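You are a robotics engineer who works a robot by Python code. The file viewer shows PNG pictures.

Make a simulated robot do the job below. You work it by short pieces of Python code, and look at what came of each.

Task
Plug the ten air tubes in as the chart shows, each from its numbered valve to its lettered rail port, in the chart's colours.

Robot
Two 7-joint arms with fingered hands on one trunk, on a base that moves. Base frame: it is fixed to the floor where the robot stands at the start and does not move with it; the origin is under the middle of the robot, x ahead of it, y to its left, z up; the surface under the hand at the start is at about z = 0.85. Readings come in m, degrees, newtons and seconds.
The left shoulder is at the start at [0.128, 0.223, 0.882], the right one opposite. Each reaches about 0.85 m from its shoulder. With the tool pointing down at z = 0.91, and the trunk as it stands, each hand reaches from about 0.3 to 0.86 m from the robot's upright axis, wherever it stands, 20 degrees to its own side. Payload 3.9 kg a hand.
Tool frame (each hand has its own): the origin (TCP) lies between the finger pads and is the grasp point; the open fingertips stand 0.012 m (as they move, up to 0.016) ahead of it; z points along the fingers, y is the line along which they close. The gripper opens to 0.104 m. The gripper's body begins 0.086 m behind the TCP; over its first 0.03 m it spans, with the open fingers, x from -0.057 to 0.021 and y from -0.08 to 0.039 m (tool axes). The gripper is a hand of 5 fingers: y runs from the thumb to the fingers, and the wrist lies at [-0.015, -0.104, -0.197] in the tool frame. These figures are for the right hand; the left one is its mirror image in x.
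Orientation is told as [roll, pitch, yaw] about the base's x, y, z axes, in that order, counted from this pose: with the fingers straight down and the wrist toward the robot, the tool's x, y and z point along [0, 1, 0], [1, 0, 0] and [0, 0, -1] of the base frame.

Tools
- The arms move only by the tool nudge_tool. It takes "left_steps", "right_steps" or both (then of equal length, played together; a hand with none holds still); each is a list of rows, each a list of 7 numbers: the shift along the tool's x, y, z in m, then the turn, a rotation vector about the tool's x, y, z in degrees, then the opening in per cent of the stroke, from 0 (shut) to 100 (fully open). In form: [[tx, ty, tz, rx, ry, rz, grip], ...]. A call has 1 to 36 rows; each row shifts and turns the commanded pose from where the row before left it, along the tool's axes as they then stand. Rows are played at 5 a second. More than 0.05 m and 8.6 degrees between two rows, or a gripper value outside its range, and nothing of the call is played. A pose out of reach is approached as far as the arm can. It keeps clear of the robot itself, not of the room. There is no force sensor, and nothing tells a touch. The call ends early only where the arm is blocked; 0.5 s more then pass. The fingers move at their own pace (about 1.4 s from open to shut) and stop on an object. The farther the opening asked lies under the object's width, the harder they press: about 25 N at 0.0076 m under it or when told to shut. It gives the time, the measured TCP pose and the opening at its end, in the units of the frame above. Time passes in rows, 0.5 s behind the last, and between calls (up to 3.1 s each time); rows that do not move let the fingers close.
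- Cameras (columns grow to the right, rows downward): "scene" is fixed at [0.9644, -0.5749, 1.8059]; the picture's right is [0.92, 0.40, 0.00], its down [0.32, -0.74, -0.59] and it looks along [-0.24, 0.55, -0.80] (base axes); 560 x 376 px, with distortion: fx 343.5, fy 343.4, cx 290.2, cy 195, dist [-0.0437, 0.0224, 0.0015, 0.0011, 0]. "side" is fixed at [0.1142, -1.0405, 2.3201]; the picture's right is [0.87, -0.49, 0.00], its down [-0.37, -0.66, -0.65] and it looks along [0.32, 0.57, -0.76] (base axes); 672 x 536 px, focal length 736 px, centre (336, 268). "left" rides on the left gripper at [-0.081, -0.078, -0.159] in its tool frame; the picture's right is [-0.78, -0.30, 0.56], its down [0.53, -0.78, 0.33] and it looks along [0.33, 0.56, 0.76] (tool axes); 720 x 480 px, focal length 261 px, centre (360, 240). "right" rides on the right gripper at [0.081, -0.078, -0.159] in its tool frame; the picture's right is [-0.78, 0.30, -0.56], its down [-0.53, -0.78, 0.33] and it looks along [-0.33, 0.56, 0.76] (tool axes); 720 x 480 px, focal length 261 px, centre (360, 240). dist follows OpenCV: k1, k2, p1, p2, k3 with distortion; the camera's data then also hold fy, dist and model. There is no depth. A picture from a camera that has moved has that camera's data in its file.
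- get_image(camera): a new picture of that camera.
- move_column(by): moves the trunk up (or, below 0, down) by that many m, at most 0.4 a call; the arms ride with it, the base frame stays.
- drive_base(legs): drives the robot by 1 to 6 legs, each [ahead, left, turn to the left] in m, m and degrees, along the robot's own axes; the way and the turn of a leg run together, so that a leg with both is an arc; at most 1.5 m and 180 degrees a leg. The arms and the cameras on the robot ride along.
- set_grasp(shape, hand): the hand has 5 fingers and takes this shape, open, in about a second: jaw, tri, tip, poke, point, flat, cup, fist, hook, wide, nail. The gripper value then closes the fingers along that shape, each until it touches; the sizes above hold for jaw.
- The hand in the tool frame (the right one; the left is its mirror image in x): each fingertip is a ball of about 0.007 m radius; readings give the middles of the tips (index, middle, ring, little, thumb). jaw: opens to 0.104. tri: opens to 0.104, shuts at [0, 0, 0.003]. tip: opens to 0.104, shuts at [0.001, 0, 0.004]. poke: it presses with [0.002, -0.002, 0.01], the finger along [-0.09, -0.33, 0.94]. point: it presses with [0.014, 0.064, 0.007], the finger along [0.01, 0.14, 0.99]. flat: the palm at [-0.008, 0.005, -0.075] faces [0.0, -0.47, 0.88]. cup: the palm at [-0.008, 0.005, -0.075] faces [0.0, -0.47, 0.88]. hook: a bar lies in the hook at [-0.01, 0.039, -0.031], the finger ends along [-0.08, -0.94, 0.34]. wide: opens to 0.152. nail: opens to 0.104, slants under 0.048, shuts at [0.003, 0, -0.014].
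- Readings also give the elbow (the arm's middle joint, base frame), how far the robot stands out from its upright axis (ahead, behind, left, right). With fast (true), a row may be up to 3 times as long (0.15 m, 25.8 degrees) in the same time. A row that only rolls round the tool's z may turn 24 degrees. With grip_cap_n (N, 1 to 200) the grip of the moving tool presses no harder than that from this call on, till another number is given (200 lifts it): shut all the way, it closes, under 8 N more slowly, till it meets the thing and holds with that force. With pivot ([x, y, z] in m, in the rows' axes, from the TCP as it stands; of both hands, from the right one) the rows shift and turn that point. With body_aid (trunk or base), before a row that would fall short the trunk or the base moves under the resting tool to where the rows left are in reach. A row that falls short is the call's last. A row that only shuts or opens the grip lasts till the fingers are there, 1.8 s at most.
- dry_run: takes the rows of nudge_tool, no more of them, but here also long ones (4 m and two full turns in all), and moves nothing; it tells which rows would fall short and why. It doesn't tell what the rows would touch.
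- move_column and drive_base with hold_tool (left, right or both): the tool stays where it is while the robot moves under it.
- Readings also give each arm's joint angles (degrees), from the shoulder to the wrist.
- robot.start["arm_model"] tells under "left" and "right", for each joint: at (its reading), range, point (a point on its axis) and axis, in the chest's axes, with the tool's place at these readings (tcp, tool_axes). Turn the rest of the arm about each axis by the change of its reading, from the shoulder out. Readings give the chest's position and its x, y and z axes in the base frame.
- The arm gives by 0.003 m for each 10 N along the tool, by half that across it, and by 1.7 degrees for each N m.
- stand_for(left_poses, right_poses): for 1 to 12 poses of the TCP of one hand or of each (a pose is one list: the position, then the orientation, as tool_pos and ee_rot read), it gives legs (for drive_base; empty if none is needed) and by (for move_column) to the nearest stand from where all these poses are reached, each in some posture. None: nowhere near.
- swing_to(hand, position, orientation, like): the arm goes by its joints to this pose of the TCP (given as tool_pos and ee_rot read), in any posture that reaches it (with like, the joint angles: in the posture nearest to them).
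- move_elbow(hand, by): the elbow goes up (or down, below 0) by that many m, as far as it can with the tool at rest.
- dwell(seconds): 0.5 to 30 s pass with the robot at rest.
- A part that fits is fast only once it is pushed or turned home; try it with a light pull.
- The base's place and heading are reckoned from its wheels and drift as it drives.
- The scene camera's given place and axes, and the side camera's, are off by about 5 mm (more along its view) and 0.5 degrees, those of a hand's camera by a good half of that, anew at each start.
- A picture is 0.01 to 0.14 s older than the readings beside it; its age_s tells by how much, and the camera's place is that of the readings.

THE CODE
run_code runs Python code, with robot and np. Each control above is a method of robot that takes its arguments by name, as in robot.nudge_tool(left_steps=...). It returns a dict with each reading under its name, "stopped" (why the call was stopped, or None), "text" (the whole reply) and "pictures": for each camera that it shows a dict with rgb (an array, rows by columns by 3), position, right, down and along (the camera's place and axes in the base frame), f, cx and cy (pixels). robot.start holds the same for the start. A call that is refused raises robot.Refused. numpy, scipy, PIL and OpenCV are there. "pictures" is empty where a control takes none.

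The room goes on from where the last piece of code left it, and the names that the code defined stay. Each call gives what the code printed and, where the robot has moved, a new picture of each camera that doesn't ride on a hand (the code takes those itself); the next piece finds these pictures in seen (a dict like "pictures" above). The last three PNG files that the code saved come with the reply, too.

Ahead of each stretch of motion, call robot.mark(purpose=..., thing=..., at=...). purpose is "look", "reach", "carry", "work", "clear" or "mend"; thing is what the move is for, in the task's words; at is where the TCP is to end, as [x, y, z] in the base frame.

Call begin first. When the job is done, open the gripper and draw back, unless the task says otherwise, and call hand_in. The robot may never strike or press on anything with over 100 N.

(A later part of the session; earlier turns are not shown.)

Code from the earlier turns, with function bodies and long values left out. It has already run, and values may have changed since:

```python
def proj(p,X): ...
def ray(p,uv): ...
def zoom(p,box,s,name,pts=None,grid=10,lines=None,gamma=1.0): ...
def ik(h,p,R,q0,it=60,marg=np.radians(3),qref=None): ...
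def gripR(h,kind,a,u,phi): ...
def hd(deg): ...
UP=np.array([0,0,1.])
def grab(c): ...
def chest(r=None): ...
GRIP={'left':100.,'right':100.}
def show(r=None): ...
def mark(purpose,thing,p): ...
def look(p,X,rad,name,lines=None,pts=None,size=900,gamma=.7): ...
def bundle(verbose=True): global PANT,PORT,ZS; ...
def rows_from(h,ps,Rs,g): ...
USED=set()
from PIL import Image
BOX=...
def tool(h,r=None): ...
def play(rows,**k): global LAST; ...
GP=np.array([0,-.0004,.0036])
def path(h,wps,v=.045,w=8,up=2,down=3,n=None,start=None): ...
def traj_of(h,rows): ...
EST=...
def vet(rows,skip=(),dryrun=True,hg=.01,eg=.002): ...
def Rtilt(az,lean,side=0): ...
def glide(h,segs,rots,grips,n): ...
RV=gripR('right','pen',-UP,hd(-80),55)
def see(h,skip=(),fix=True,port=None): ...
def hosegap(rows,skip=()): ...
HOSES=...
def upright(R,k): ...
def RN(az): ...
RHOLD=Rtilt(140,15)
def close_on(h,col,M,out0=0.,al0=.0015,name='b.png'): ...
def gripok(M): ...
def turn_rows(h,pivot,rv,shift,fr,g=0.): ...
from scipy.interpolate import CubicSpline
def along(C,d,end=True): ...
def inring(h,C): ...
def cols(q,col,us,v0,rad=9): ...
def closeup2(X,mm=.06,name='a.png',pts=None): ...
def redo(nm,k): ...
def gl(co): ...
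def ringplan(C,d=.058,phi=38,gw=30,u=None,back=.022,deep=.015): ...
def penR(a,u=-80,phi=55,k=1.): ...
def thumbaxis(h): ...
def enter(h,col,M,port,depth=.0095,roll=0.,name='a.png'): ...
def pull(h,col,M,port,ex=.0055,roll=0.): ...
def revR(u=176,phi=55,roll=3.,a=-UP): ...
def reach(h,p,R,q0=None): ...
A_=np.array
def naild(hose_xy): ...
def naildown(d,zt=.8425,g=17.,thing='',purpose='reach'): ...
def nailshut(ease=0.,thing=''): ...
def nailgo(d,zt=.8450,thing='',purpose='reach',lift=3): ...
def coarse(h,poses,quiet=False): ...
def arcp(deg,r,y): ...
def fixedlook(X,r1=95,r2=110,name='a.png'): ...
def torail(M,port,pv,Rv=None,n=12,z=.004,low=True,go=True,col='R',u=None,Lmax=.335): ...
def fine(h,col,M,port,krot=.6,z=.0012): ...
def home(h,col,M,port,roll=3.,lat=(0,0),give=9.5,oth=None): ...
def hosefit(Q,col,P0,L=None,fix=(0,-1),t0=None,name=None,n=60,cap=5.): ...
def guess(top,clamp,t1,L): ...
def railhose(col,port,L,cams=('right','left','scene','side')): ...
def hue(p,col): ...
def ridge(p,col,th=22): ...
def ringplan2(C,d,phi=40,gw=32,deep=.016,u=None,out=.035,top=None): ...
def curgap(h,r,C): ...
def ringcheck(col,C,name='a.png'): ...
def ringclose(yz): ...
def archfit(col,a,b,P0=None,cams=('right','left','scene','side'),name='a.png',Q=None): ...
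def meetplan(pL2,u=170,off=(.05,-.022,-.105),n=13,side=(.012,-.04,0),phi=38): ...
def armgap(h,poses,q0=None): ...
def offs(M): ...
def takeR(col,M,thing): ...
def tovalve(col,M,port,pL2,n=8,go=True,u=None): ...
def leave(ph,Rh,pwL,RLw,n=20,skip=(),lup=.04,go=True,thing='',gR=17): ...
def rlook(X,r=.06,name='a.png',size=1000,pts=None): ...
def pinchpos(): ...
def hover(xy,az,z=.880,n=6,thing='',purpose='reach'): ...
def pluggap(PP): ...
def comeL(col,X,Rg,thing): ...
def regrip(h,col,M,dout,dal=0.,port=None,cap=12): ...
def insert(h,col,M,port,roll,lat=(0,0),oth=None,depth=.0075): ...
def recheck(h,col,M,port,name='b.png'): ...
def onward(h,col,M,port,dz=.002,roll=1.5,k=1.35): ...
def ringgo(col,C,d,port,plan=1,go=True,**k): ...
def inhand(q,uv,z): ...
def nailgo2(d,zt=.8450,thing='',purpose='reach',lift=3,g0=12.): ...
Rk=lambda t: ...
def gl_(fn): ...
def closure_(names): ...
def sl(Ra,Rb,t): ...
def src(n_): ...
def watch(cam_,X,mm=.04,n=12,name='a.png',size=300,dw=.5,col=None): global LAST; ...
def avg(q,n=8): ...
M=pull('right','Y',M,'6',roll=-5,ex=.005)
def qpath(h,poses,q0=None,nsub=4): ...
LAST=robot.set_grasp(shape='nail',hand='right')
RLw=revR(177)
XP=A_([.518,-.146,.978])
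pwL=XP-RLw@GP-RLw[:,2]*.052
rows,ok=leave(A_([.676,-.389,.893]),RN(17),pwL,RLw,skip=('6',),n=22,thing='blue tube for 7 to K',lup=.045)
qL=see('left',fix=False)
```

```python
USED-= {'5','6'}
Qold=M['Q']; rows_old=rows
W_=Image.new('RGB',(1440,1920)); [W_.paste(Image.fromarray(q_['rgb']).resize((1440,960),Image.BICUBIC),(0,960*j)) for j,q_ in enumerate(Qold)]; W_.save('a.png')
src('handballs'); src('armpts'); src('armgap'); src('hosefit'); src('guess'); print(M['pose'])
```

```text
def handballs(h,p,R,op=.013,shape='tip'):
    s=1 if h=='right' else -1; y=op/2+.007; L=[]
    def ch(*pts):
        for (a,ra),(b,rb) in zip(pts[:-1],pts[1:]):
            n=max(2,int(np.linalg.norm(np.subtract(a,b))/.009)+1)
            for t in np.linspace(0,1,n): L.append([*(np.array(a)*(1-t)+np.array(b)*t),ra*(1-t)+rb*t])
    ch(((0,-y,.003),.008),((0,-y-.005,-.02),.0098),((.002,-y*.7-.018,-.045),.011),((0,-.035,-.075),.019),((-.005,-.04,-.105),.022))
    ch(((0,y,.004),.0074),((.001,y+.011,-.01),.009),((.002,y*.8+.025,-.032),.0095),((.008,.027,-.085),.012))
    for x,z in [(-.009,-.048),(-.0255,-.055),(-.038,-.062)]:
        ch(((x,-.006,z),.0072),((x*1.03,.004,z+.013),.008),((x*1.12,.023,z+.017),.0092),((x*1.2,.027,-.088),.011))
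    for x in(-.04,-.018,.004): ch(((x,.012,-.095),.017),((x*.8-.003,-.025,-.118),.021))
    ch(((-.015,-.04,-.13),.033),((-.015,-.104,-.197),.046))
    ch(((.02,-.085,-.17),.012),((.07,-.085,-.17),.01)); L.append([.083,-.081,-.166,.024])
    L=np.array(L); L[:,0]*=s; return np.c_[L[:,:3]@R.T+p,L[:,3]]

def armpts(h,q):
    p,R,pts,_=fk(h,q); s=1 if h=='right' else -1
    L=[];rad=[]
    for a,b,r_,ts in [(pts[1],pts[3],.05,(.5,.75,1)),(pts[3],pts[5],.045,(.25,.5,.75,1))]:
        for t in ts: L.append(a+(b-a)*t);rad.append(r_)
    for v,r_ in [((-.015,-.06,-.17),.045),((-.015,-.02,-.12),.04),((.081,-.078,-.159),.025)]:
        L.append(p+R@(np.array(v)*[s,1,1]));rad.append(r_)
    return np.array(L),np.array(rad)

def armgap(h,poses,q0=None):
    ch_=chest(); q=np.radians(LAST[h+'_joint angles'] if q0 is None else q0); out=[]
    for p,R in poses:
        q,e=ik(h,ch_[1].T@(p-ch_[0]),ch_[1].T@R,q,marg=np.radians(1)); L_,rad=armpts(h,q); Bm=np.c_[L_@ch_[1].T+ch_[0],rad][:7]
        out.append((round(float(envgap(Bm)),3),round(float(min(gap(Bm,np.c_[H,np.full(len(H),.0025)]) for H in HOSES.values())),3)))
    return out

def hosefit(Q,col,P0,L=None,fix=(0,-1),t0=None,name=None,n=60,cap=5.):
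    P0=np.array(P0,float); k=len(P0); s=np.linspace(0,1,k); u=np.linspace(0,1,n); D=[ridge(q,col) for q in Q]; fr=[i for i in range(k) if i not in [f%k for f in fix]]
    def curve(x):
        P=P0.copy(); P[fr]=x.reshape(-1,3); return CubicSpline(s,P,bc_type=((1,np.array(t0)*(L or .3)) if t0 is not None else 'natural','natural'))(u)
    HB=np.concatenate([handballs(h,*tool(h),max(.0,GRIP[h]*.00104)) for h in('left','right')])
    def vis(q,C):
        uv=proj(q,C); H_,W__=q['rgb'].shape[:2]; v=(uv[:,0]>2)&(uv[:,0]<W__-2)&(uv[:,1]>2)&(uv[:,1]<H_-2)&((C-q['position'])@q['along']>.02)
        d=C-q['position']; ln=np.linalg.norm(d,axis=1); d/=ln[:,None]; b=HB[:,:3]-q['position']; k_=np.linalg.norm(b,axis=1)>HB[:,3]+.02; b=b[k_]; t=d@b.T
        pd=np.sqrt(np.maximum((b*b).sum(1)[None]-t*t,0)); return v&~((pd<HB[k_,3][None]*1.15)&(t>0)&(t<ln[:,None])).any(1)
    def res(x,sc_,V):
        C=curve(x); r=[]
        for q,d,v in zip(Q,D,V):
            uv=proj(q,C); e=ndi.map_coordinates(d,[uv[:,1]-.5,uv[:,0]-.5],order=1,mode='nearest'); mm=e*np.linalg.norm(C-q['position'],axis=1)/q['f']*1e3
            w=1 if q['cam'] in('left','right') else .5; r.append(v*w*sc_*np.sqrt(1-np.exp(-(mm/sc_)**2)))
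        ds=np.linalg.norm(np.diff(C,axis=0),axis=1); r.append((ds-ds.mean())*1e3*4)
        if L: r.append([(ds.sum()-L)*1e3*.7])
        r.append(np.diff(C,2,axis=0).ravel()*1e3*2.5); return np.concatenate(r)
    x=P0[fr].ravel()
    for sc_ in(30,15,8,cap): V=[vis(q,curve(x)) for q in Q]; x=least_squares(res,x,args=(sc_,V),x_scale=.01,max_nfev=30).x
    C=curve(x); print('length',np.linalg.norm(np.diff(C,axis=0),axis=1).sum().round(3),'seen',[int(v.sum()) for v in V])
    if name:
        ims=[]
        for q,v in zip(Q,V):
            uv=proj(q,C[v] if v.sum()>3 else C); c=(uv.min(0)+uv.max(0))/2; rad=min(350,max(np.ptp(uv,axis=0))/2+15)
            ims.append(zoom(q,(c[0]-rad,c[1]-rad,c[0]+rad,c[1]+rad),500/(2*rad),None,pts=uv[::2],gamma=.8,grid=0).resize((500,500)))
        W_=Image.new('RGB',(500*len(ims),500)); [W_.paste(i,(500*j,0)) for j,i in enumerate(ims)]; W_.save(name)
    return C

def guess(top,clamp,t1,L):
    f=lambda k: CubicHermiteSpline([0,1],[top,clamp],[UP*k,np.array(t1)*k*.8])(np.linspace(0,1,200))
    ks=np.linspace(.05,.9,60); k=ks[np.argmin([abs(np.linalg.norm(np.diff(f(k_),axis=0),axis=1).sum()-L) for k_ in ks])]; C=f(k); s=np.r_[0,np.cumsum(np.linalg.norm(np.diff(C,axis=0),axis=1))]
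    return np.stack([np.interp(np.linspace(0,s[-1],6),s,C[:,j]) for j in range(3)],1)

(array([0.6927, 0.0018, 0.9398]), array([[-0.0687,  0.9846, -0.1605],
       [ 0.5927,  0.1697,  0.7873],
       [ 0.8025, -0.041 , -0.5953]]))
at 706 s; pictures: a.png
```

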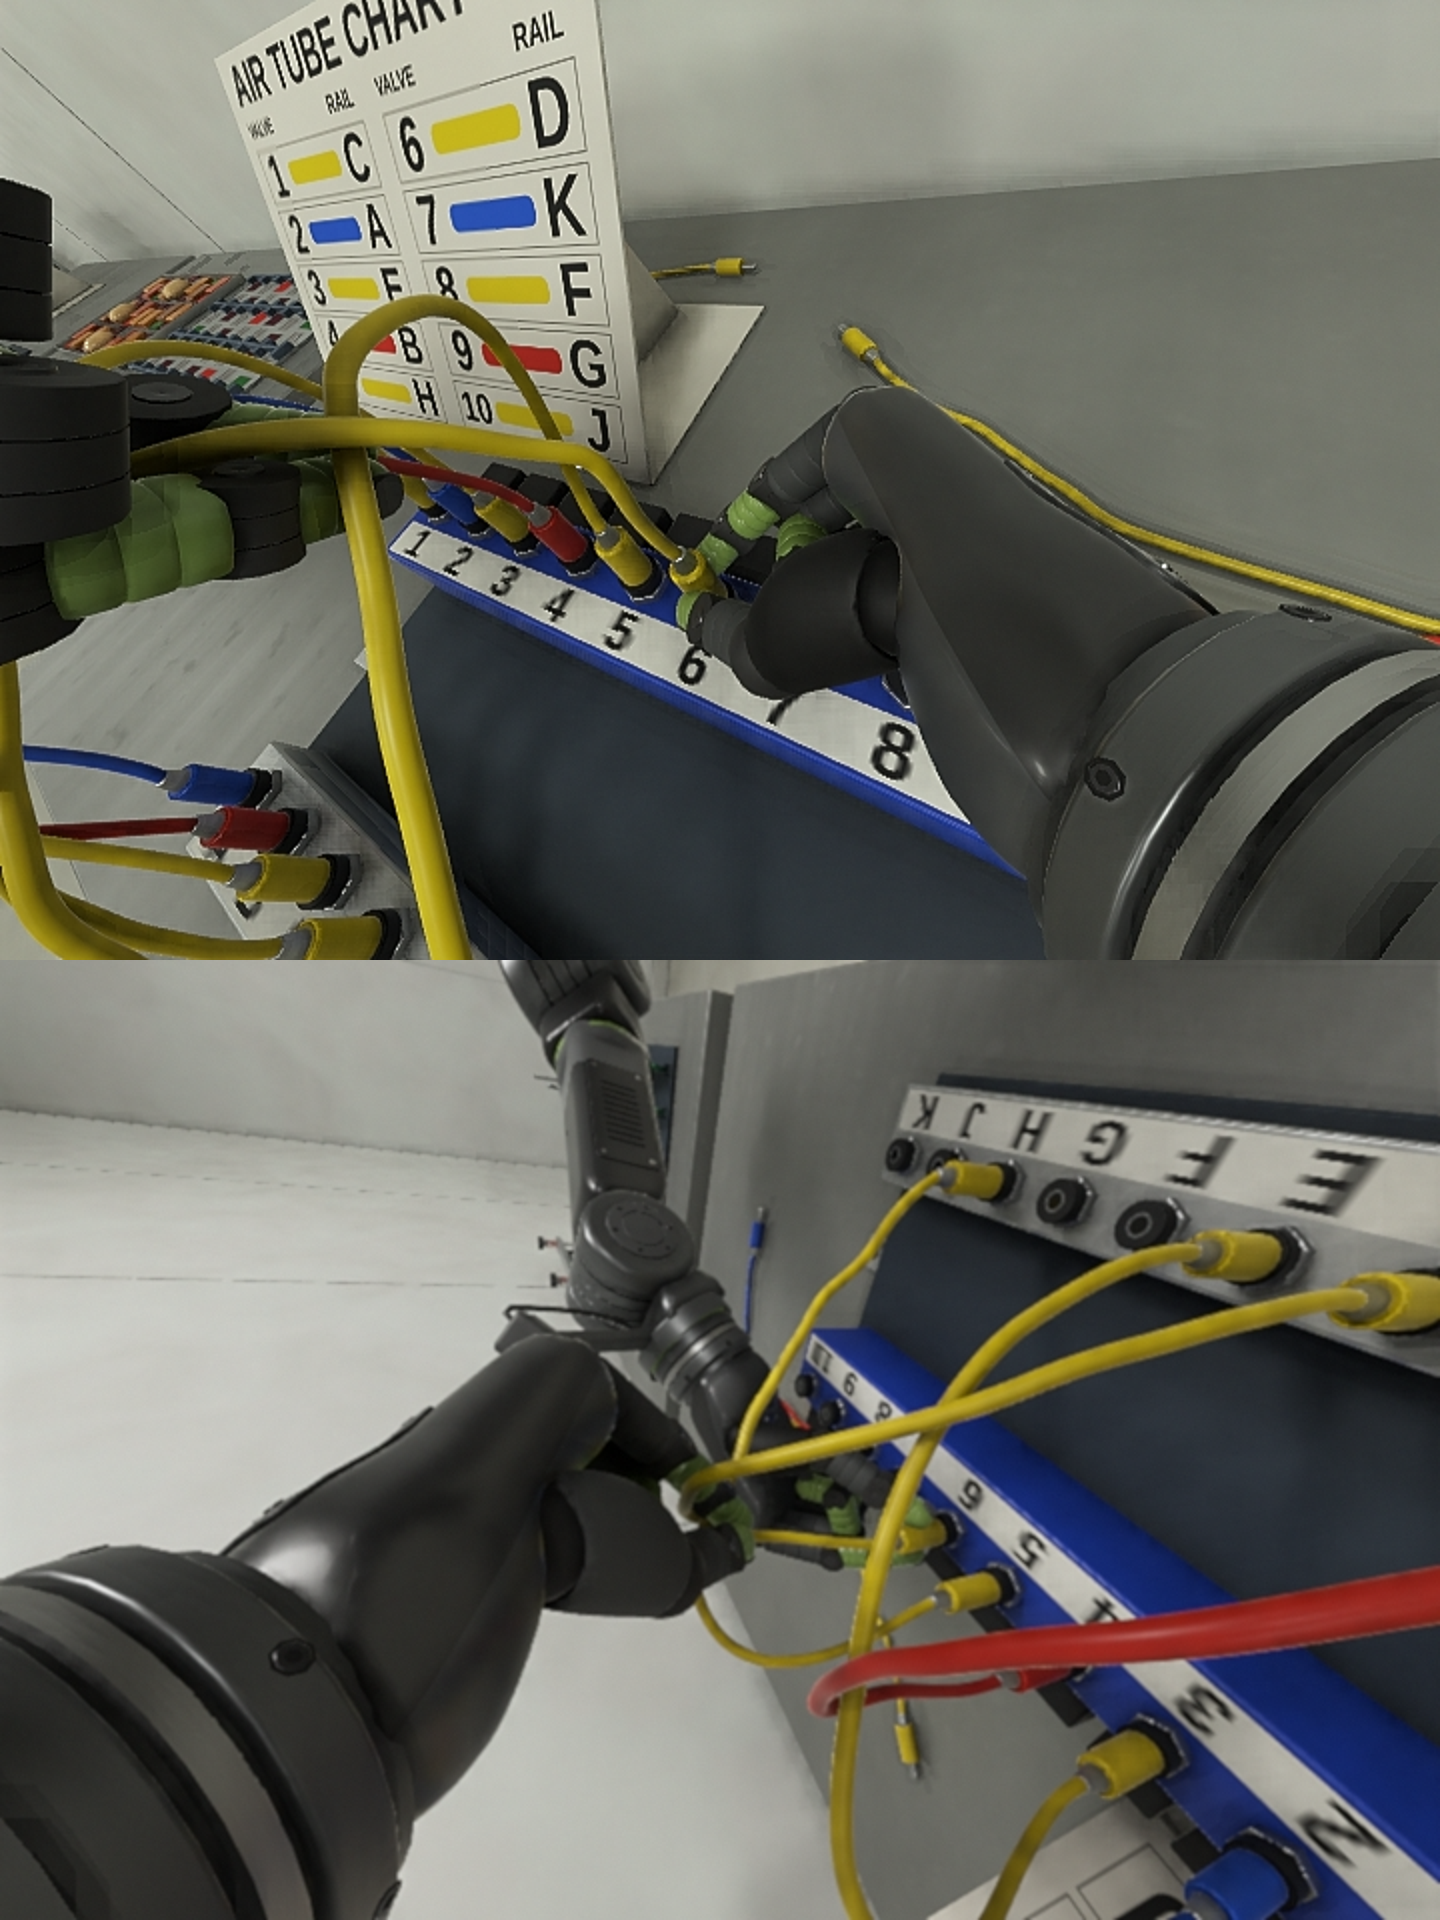

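```python
Qs=[avg(grab('scene'),4),avg(grab('side'),4)]; qL=avg(see('left',fix=False),3)
def curve3b(p1,U1,p2,U2,lo=.7,hi=1.4,zr=(.85,1.15)):
    U2=A_(U2,float); s2=np.r_[0,np.cumsum(np.linalg.norm(np.diff(U2,axis=0),axis=1))]; t_=np.linspace(0,s2[-1],600); D2=np.stack([np.interp(t_,s2,U2[:,k]) for k in(0,1)],1); out=[]
    for u in U1:
        d=ray(p1,A_(u,float)); d/=np.linalg.norm(d); Xs=p1['position']+np.outer(np.linspace(lo,hi,1400),d); Xs=Xs[(Xs[:,2]>zr[0])&(Xs[:,2]<zr[1])]; e=np.linalg.norm(proj(p2,Xs)[:,None]-D2[None],axis=2); em=e.min(1)
        loc=[i for i in range(len(em)) if em[i]<1.2 and em[i]==em[max(0,i-12):i+13].min()]; out.append([(Xs[i].round(3).tolist(),round(t_[e[i].argmin()]/s2[-1],2)) for i in loc])
    return out
s5=[(245.5,173),(249,169.5),(256,168.5),(265,169.5),(275,173),(285,176),(290,179),(290,183),(285,185.5),(275,185.7),(263,185.5),(258,185.5)]
d5=[(267.5,284),(271,277),(281,266.5),(293,258),(305,250.5),(316,246.3),(323,246.5),(322,252),(315,262),(305,269),(294,277),(285,285),(280,290),(277,293)]
for u,o in zip(s5,curve3b(Qs[0],s5,Qs[1],d5)): print(u,o)
s6=[(256,137),(258,143),(257,152),(255,162),(256,171),(261,178),(267,182.5),(272,179),(275,174)]
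d6=[(230,250),(231,244),(236,240.5),(245,240),(255,243.5),(265,251),(275,260),(284,267),(292,276),(286,271),(278,267.5),(273,266)]
for u,o in zip(s6,curve3b(Qs[0],s6,Qs[1],d6)): print(u,o)
ims=[look(Qs[0],A_([.61,-.03,.92]),33,None,size=800,gamma=.7).resize((800,800)),look(Qs[1],A_([.61,-.03,.92]),48,None,size=800,gamma=.7).resize((800,800))]
W_=Image.new('RGB',(1600,800)); [W_.paste(i,(800*j,0)) for j,i in enumerate(ims)]; W_.save('a.png'); zoom(qL,(370,330,600,480),6,'b.png',gamma=.75); print(BOX)
```

```text
(245.5, 173) [([0.594, -0.204, 1.111], np.float64(0.58)), ([0.541, -0.073, 0.949], np.float64(0.02))]
(249, 169.5) [([0.604, -0.202, 1.125], np.float64(0.52)), ([0.559, -0.085, 0.983], np.float64(0.12))]
(256, 168.5) [([0.615, -0.175, 1.102], np.float64(0.48)), ([0.588, -0.098, 1.01], np.float64(0.24))]
(265, 169.5) [([0.627, -0.134, 1.054], np.float64(0.42)), ([0.618, -0.105, 1.019], np.float64(0.34))]
(275, 173) [([0.654, -0.124, 1.033], np.float64(0.47)), ([0.635, -0.051, 0.944], np.float64(0.27))]
(285, 176) [([0.678, -0.098, 0.994], np.float64(0.47)), ([0.659, -0.008, 0.884], np.float64(0.25))]
(290, 179) [([0.694, -0.097, 0.981], np.float64(0.51))]
(290, 183) [([0.694, -0.095, 0.959], np.float64(0.55))]
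(285, 185.5) [([0.677, -0.092, 0.939], np.float64(0.63))]
(275, 185.7) [([0.638, -0.072, 0.904], np.float64(0.78))]
(263, 185.5) [([0.595, -0.067, 0.889], np.float64(0.91))]
(258, 185.5) [([0.578, -0.071, 0.889], np.float64(0.95))]
(256, 137) [([0.546, 0.059, 0.987], np.float64(0.12))]
(258, 143) [([0.563, 0.021, 0.998], np.float64(0.26)), ([0.541, 0.087, 0.931], np.float64(0.0))]
(257, 152) [([0.57, -0.019, 0.999], np.float64(0.41))]
(255, 162) [([0.573, -0.058, 0.993], np.float64(0.55))]
(256, 171) [([0.582, -0.084, 0.98], np.float64(0.67)), ([0.578, -0.074, 0.968], np.float64(0.92))]
(261, 178) [([0.596, -0.083, 0.948], np.float64(0.74))]
(267, 182.5) [([0.611, -0.072, 0.915], np.float64(0.78))]
(272, 179) [([0.62, -0.04, 0.896], np.float64(0.86))]
(275, 174) [([0.625, -0.015, 0.895], np.float64(0.64)), ([0.621, 0.0, 0.877], np.float64(0.96))]
[([0.428, -0.574, 0.8], [1.125, 0.617, 0.853]), ([0.494, -0.185, 0.85], [0.744, 0.235, 0.858]), ([0.658, -0.17, 0.85], [0.708, 0.22, 0.912]), ([0.7, -0.17, 0.85], [0.738, 0.22, 0.9]), ([0.502, -0.17, 0.85], [0.553, 0.22, 0.889])]
at 706 s; pictures: a.png, b.png
```

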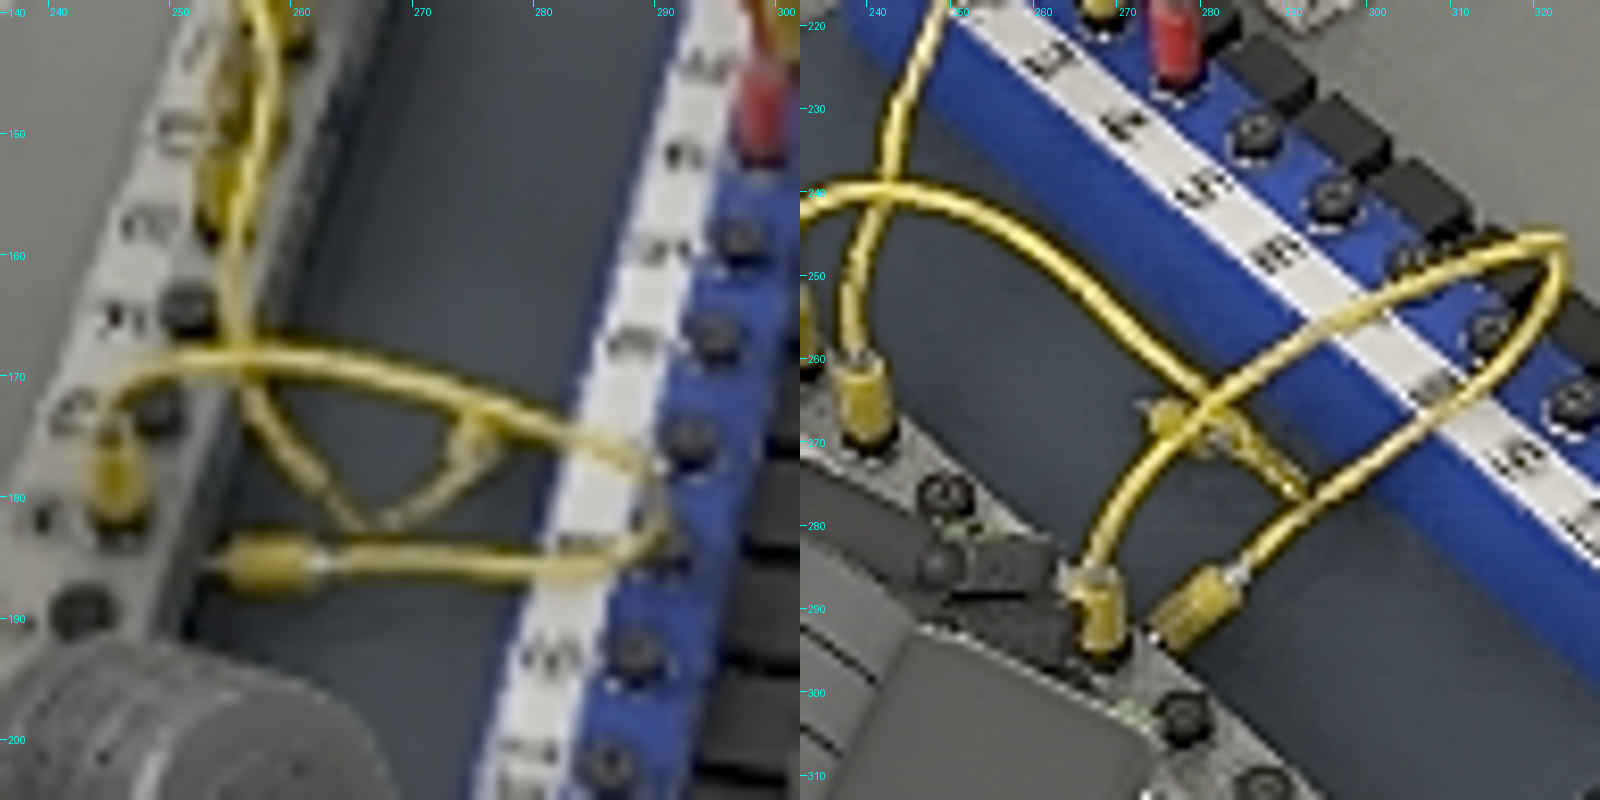

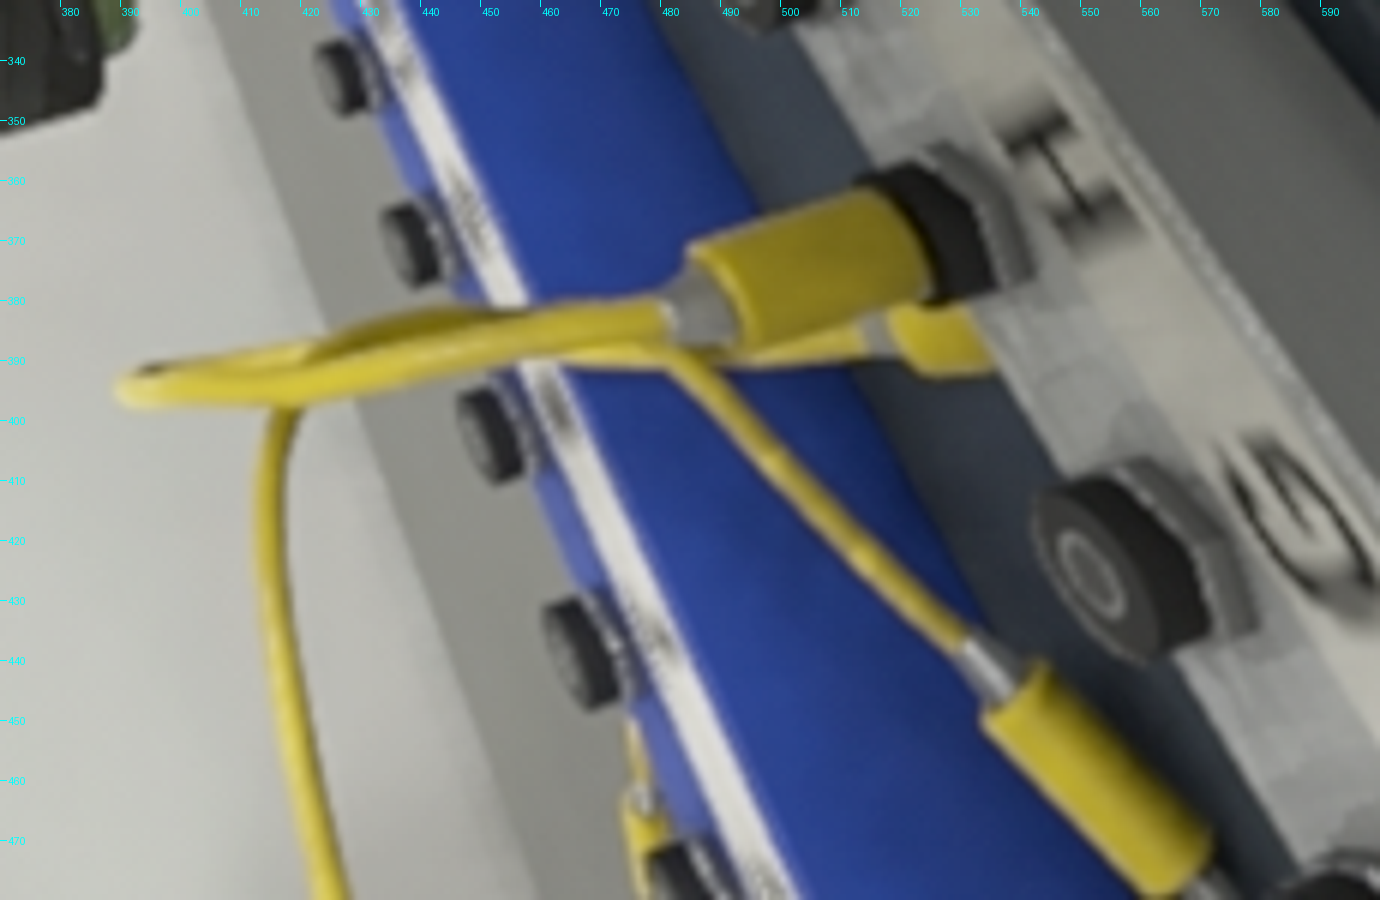

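```python
def resamp(Pn,k=8):
    Pn=A_(Pn,float); s_=np.r_[0,np.cumsum(np.linalg.norm(np.diff(Pn,axis=0),axis=1))]; cs=CubicSpline(s_,Pn); return cs(np.linspace(0,s_[-1],k)),s_[-1]
P5,l5=resamp([PORT['H']+UP*.032,(.541,-.073,.951),(.559,-.085,.983),(.588,-.098,1.01),(.62,-.105,1.019),(.654,-.104,1.011),(.678,-.098,.994),(.692,-.096,.968),(.677,-.09,.937),(.638,-.074,.906),(.597,-.068,.888)],10)
P6,l6=resamp([PORT['D']+UP*.032,(.539,.076,.962),(.546,.059,.987),(.563,.021,.998),(.57,-.019,.999),(.573,-.058,.993),(.582,-.08,.975),(.596,-.083,.948),(.611,-.068,.915),(.62,-.04,.894),(.622,-.022,.884)],10); print(l5,l6)
C5=hosefit(Qs+[qL],'Y',P5,L=.349,t0=UP,name='a.png'); C6=hosefit(Qs+[qL],'Y',P6,L=.349,t0=UP,name='b.png')
print(np.c_[np.linspace(0,.349,60),C5,C6][::3].round(3))
```

```text
0.35892686545403313 0.3393294176706774
length 0.346 seen [60, 60, 60]
length 0.345 seen [60, 60, 34]
[[ 0.     0.537 -0.07   0.934  0.537  0.082  0.934]
 [ 0.018  0.54  -0.072  0.951  0.539  0.08   0.951]
 [ 0.035  0.548 -0.075  0.966  0.544  0.074  0.967]
 [ 0.053  0.56  -0.079  0.979  0.55   0.064  0.98 ]
 [ 0.071  0.574 -0.082  0.989  0.556  0.052  0.991]
 [ 0.089  0.591 -0.085  0.995  0.56   0.036  0.999]
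 [ 0.106  0.608 -0.088  0.997  0.563  0.02   1.003]
 [ 0.124  0.625 -0.091  0.999  0.565  0.002  1.003]
 [ 0.142  0.642 -0.094  1.     0.567 -0.015  1.001]
 [ 0.16   0.66  -0.096  0.998  0.569 -0.032  0.998]
 [ 0.177  0.677 -0.097  0.993  0.571 -0.05   0.995]
 [ 0.195  0.69  -0.097  0.983  0.575 -0.065  0.989]
 [ 0.213  0.695 -0.094  0.967  0.582 -0.076  0.979]
 [ 0.231  0.693 -0.091  0.95   0.589 -0.081  0.964]
 [ 0.248  0.682 -0.089  0.937  0.595 -0.082  0.948]
 [ 0.266  0.668 -0.087  0.927  0.601 -0.079  0.931]
 [ 0.284  0.652 -0.082  0.919  0.608 -0.073  0.916]
 [ 0.302  0.638 -0.076  0.911  0.616 -0.064  0.904]
 [ 0.319  0.623 -0.072  0.902  0.621 -0.051  0.894]
 [ 0.337  0.607 -0.069  0.894  0.622 -0.034  0.888]]
at 706 s; pictures: a.png, b.png
```

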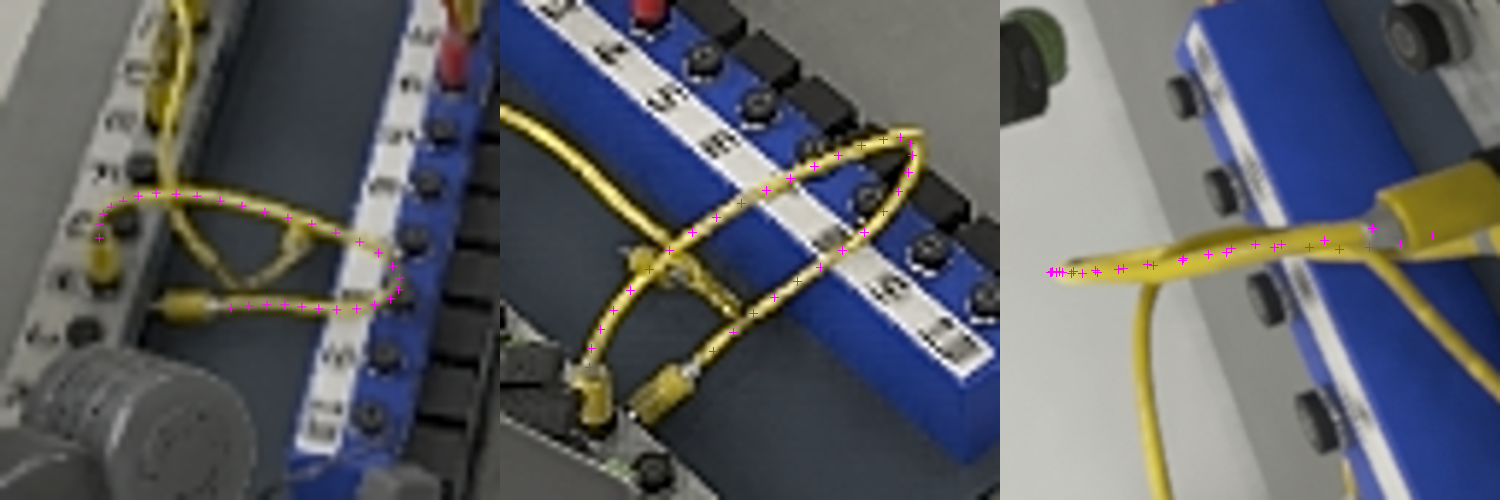

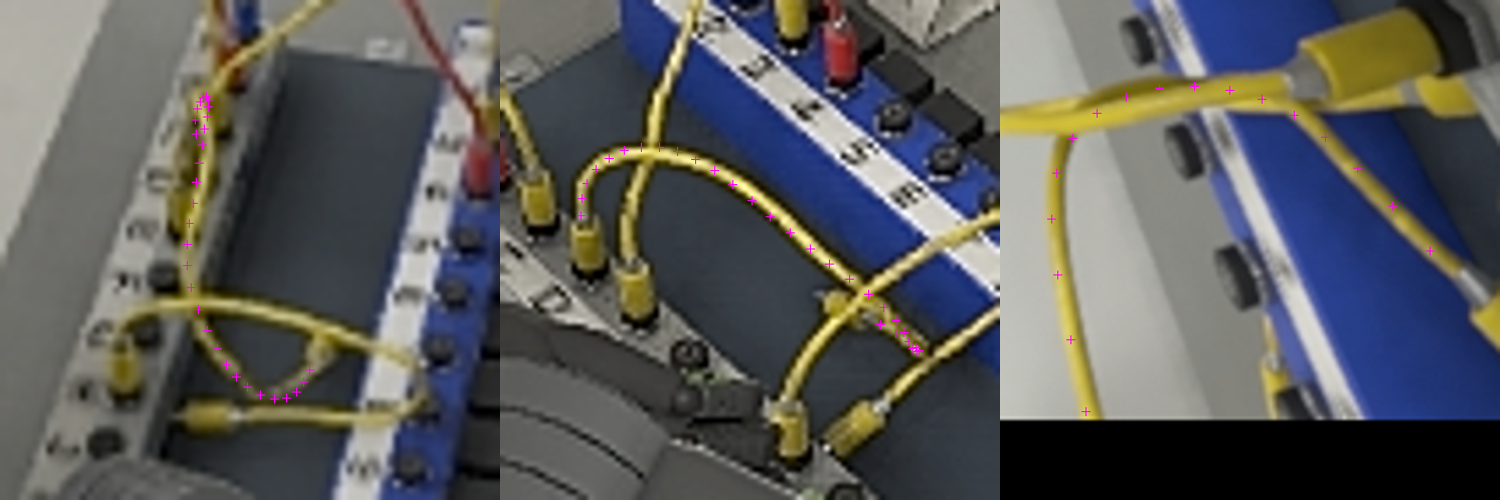

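```python
HOSES['5']=C5; HOSES['6']=C6
Rr5=gripR('left','rev',-UP,hd(174),25); pe5=A_([.680,-.096,.970]); pL,RL=tool('left')
WL=[(A_([.505,-.135,1.06]),sl(RL,Rr5,.25),40),(A_([.585,-.108,1.075]),sl(RL,Rr5,.7),34),(pe5-Rr5[:,2]*.055,Rr5,32),(pe5,Rr5,32)]
n=17
rL=rows_from('left',*path('left',WL,n=n,up=3,down=5))
pr,Rr_=tool('right'); pwatch=A_([.75,-.215,1.03]); GRIP['right']=100
rR=glide('right',[(UP*(pwatch[2]-pr[2]),0,n-5,4),(np.r_[(pwatch-pr)[:2],0],2,n-2,5)],[(RV,0,n,3)],[(10,42),(n,42)],n); GRIP['right']=17
rows={'left':rL,'right':rR}; print(len(rL),vet(rows),hosegap(rows,skip=('5',)),curgap('left',rL,C5))
print(min(armgap('left',list(zip(*traj_of('left',rL)))),key=lambda x:x[1]), ((C5-pe5)@Rr5*1e3)[24:44:2].round())
cpos=pwatch+RV@[.081,-.078,-.159]; dv=RV.T@(pe5-cpos); print('seen at',360+261*(dv@[-.78,.30,-.56])/(dv@[-.33,.56,.76]),240+261*(dv@[-.53,-.78,.33])/(dv@[-.33,.56,.76]),np.linalg.norm(dv))
```

```text
17 rows; hands gap 0.082 at 16 env {'left': (0.035, 16), 'right': (0.031, 0)}
  left margin 11.0 joint 2 jump 14.0 min|q6| 38.0 err 0.0002 end [75, -12, -89, 51, 105, -49, -82] row max 0.025 3.5
  right margin 7.0 joint 6 jump 23.0 min|q6| 21.0 err 0.0002 end [-14, 75, 3, 99, 116, -26, 19] row max 0.026 6.9
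  hoses {'left': (0.054, 16, '3'), 'right': (0.19, 16, '6')}
17 True 0.054 [0.083, 0.085, 0.087, 0.087, 0.081, 0.074, 0.069, 0.066, 0.06, 0.047, 0.033, 0.02, 0.012, 0.012, 0.008, 0.002, 0.0]
(0.174, 0.06) [[-22.   2. -43.]
 [-12.   2. -37.]
 [ -1.   2. -31.]
 [  7.   1. -23.]
 [ 13.   0. -13.]
 [ 15.  -1.  -2.]
 [ 13.  -4.   9.]
 [  7.  -6.  19.]
 [ -2.  -7.  26.]
 [-12.  -7.  30.]]
seen at 245.63509665864314 344.6072790682959 0.3060022634854523
at 706 s; pictures: scene, side
```

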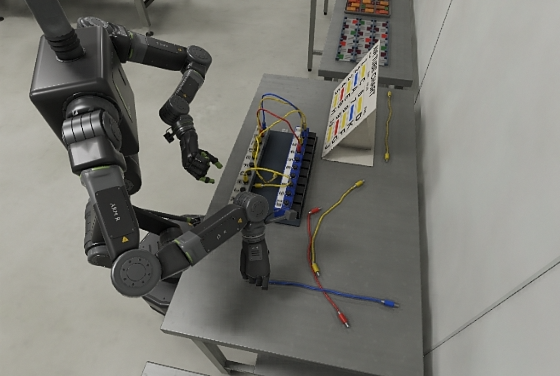

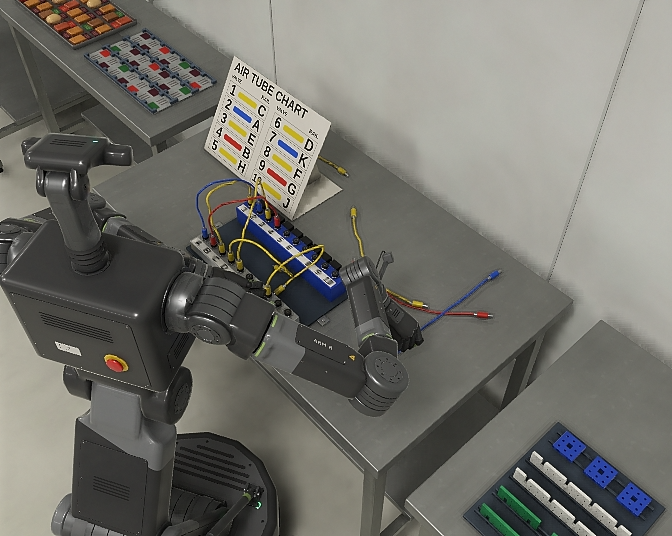

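```python
for Rw,pwatch in ((Rtilt(100,35),A_([.745,-.20,1.02])),(Rtilt(110,35),A_([.76,-.19,1.02])),(Rtilt(100,42),A_([.745,-.185,1.02]))):
    GRIP['right']=100
    rR=glide('right',[(UP*(pwatch[2]-pr[2]),0,n-5,4),(np.r_[(pwatch-pr)[:2],0],1,n-2,4)],[(Rw,0,n,4)],[(10,42),(n,42)],n); GRIP['right']=17
    rows={'left':rL,'right':rR}; print(vet(rows))
    cpos=pwatch+Rw@[.081,-.078,-.159]; dv=Rw.T@(pe5-cpos); print('seen at',360+261*(dv@[-.78,.30,-.56])/(dv@[-.33,.56,.76]),240+261*(dv@[-.53,-.78,.33])/(dv@[-.33,.56,.76]),np.linalg.norm(dv))
```

```text
17 rows; hands gap 0.068 at 16 env {'left': (0.035, 16), 'right': (0.031, 0)}
  left margin 11.0 joint 2 jump 14.0 min|q6| 38.0 err 0.0002 end [75, -12, -89, 51, 105, -49, -82] row max 0.025 3.5
  right margin 7.0 joint 6 jump 11.0 min|q6| 38.0 err 0.0002 end [4, 78, -11, 108, 74, -38, 53] row max 0.024 6.8
True
seen at 213.8138805769852 322.7026912651668 0.2676180924101995
17 rows; hands gap 0.069 at 16 env {'left': (0.035, 16), 'right': (0.031, 0)}
  left margin 11.0 joint 2 jump 14.0 min|q6| 38.0 err 0.0002 end [75, -12, -89, 51, 105, -49, -82] row max 0.025 3.5
  right margin 7.0 joint 6 jump 12.0 min|q6| 48.0 err 0.0001 end [15, 69, -13, 98, 85, -49, 28] row max 0.025 7.5
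True
seen at 213.8992908921747 318.79941553065044 0.2690163901931347
17 rows; hands gap 0.053 at 16 env {'left': (0.035, 16), 'right': (0.031, 0)}
  left margin 11.0 joint 2 jump 14.0 min|q6| 38.0 err 0.0002 end [75, -12, -89, 51, 105, -49, -82] row max 0.025 3.5
  right margin 7.0 joint 6 jump 13.0 min|q6| 32.0 err 0.0002 end [4, 77, -14, 106, 80, -32, 50] row max 0.025 7.0
True
seen at 239.2103445312149 337.06437769481136 0.2671590364111872
at 706 s; pictures: scene, side
```

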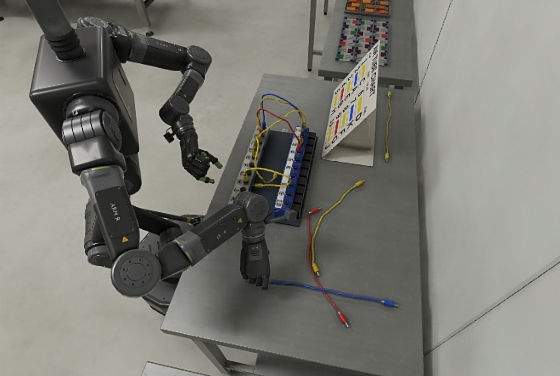

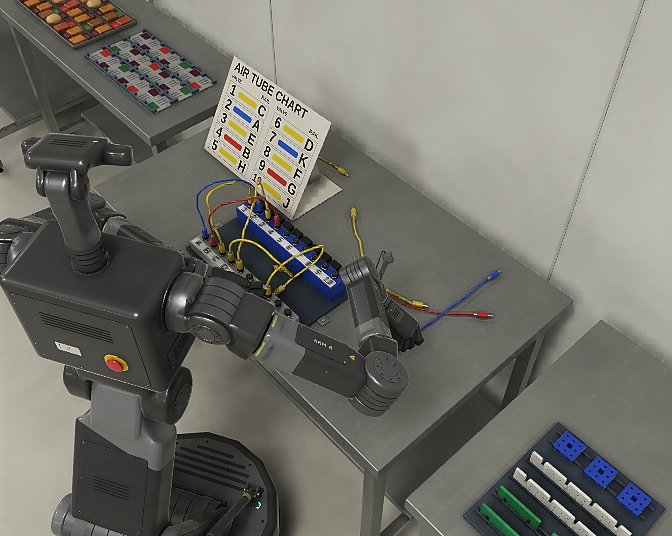

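```python
mark('mend','yellow tube 5 to H, pulled out of its valve',pe5)
LAST=robot.set_grasp(shape='tip',hand='right'); GRIP['right']=100; EST['right']=None
Rw,pwatch=Rtilt(100,35),A_([.745,-.20,1.02]); pr,Rr_=tool('right')
rR=glide('right',[(UP*(pwatch[2]-pr[2]),0,n-5,4),(np.r_[(pwatch-pr)[:2],0],1,n-2,4)],[(Rw,0,n,4)],[(10,42),(n,42)],n)
rows={'left':rL,'right':rR}
if vet(rows):
    play(rows); EST['left']=EST['right']=None; show()
Q=closeup2(pe5,mm=.07,pts=C5[::2])
```

```text
17 rows; hands gap 0.068 at 16 env {'left': (0.035, 16), 'right': (0.031, 0)}
  left margin 11.0 joint 2 jump 14.0 min|q6| 38.0 err 0.0002 end [75, -12, -89, 51, 105, -50, -82] row max 0.025 3.5
  right margin 7.0 joint 6 jump 11.0 min|q6| 38.0 err 0.0002 end [4, 78, -12, 108, 74, -38, 53] row max 0.024 6.8
left: p [ 0.68   -0.0944  0.9682] open 0.034 q [73.9, -11.9, -86.7, 52.2, 102.1, -49.7, -81.0] elbow [0.36  0.176 1.184]
right: p [ 0.7462 -0.1989  1.0212] open 0.0442 q [3.6, 79.2, -12.1, 107.9, 73.8, -36.5, 53.6] elbow [ 0.453 -0.557  1.207]
t 711.3 stopped None chest z 1.2708
at 711 s; pictures: scene, side, a.png
```

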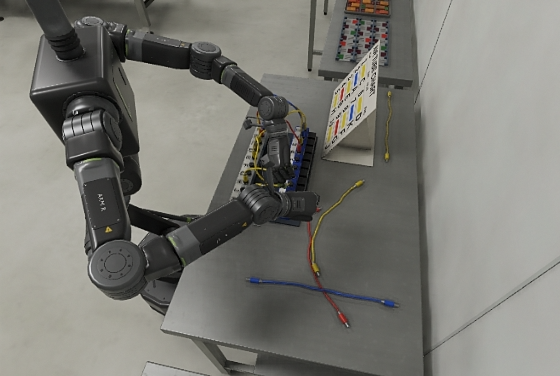

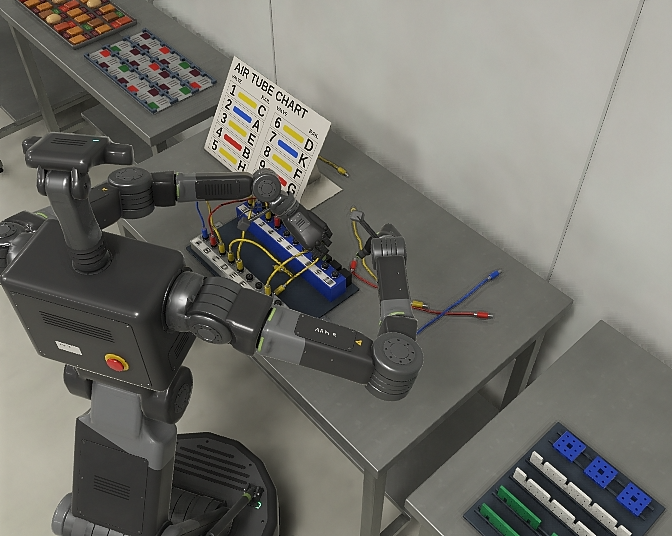

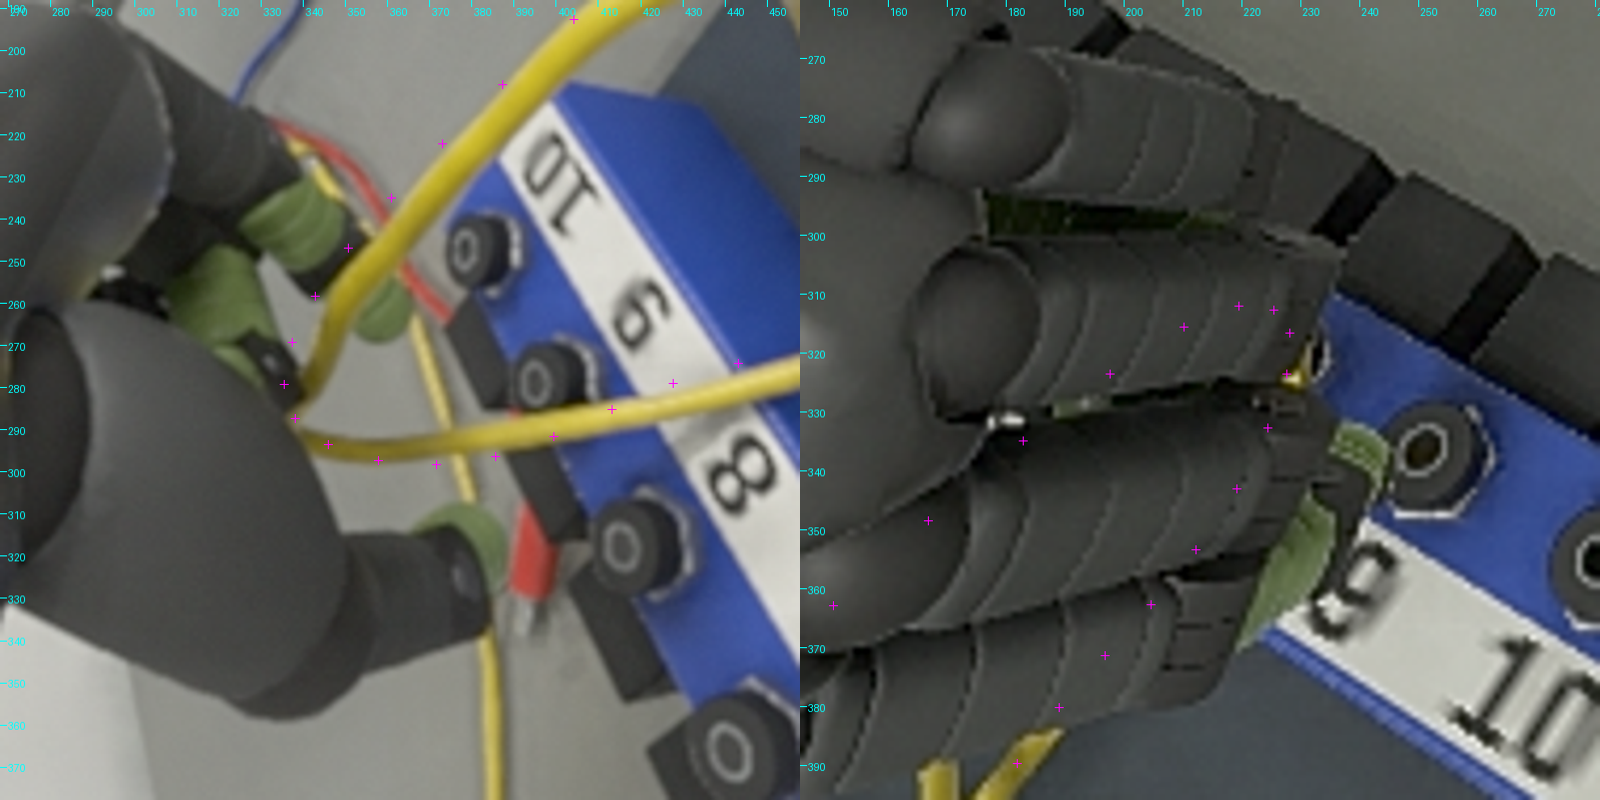

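```python
play({'left':[[0,-.001,0,0,0,0,24.],[0,0,0,0,0,0,0.]]},grip_cap_n=8); print(LAST['left_opening'],np.array(LAST['left_fingertips'])[[0,4]].tolist())
q=see('left',fix=False); look(q,tool('left')[0],75,'a.png',size=1000,gamma=.7)
pL,RL=tool('left'); Rs5=gripR('left','rev',-UP,hd(172),50); top5=PORT['H']+UP*.032
WL=[(A_([.695,-.096,.995]),sl(RL,Rs5,.3),0),(A_([.697,-.095,1.04]),sl(RL,Rs5,.75),0),(A_([.680,-.092,1.088]),Rs5,0)]
ps,Rs,gs=path('left',WL,n=14,up=3,down=5); rows={'left':rows_from('left',ps,Rs,gs)}; print(vet(rows),hosegap(rows,skip=('5',)))
print([round(float(np.linalg.norm(p_-R_[:,2]*.011-top5)),3) for p_,R_ in zip(ps,Rs)])
```

```text
0.0002 [[-0.002, 0.0031, 0.0044], [0.0009, -0.0059, 0.0028]]
14 rows; hands gap 0.068 at 3 env {'left': (0.035, 0)}
  left margin 11.0 joint 2 jump 3.0 min|q6| 32.0 err 0.0002 end [81, 1, -87, 80, 87, -32, -70] row max 0.014 2.7
  hoses {'left': (0.052, 0, '3')}
True 0.052
[0.149, 0.154, 0.162, 0.169, 0.173, 0.178, 0.184, 0.19, 0.196, 0.201, 0.205, 0.208, 0.21, 0.211]
at 716 s; pictures: scene, side, a.png
```

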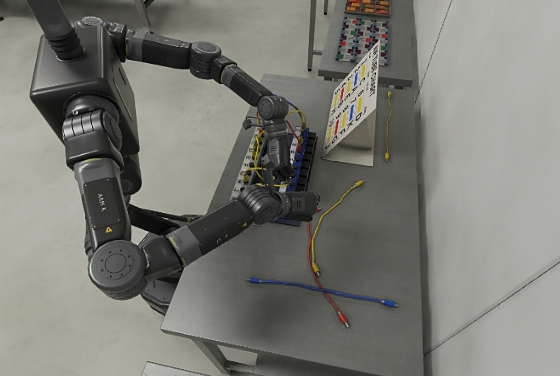

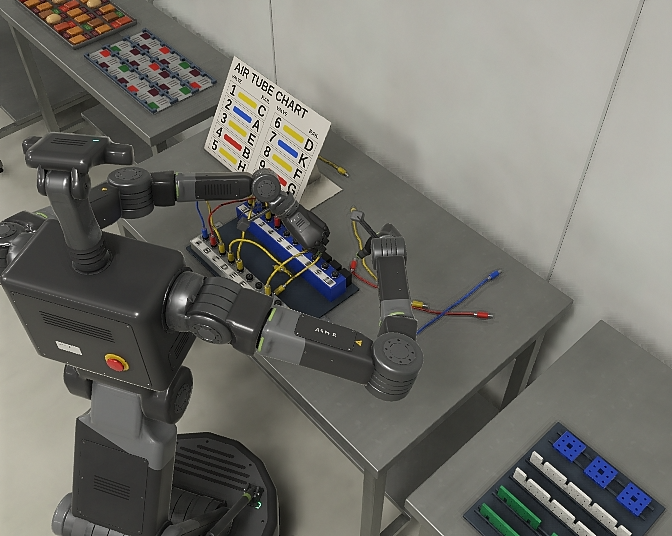

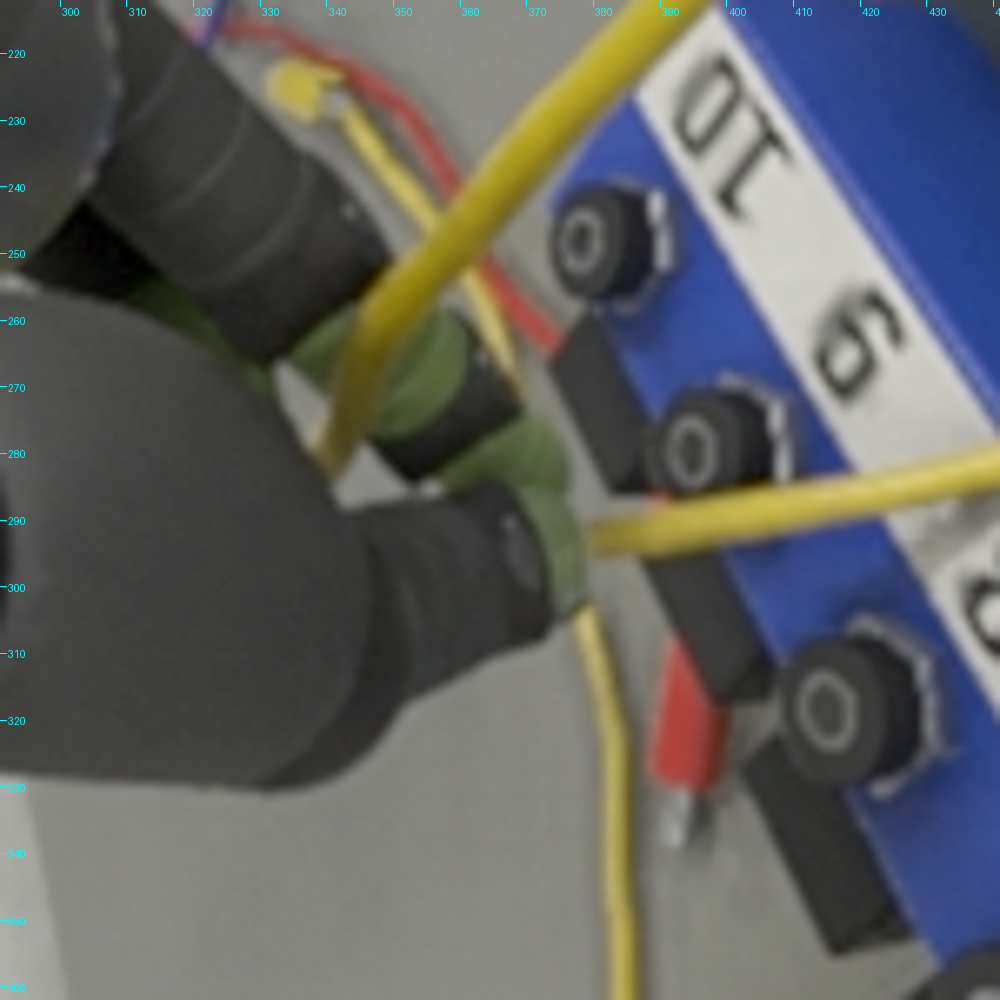

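```python
WL=[(A_([.692,-.096,.998]),sl(RL,Rs5,.35),0),(A_([.680,-.094,1.055]),Rs5,0)]
rows={'left':rows_from('left',*path('left',WL,n=9,up=3,down=4))}
if vet(rows):
    mark('mend','yellow tube 5 to H, lift the loose end',WL[-1][0]); play(rows,grip_cap_n=3.5)
print(np.linalg.norm(WL[-1][0]-Rs5[:,2]*.011-top5))
Q=[see('left',fix=False),see('right',fix=False)]
W_=Image.new('RGB',(1440,1440)); W_.paste(zoom(Q[0],(280,120,640,360),4,None,gamma=.8).crop((0,0,1440,720)),(0,0)); W_.paste(zoom(Q[1],(60,240,420,420),4,None,gamma=.8),(0,720)); W_.save('a.png')
```

```text
9 rows; hands gap 0.07 at 0 env {'left': (0.036, 0)}
  left margin 11.0 joint 2 jump 5.0 min|q6| 30.0 err 0.0001 end [78, 1, -89, 79, 85, -30, -72] row max 0.015 4.3
0.18714548479322965
at 720 s; pictures: scene, side, a.png
```

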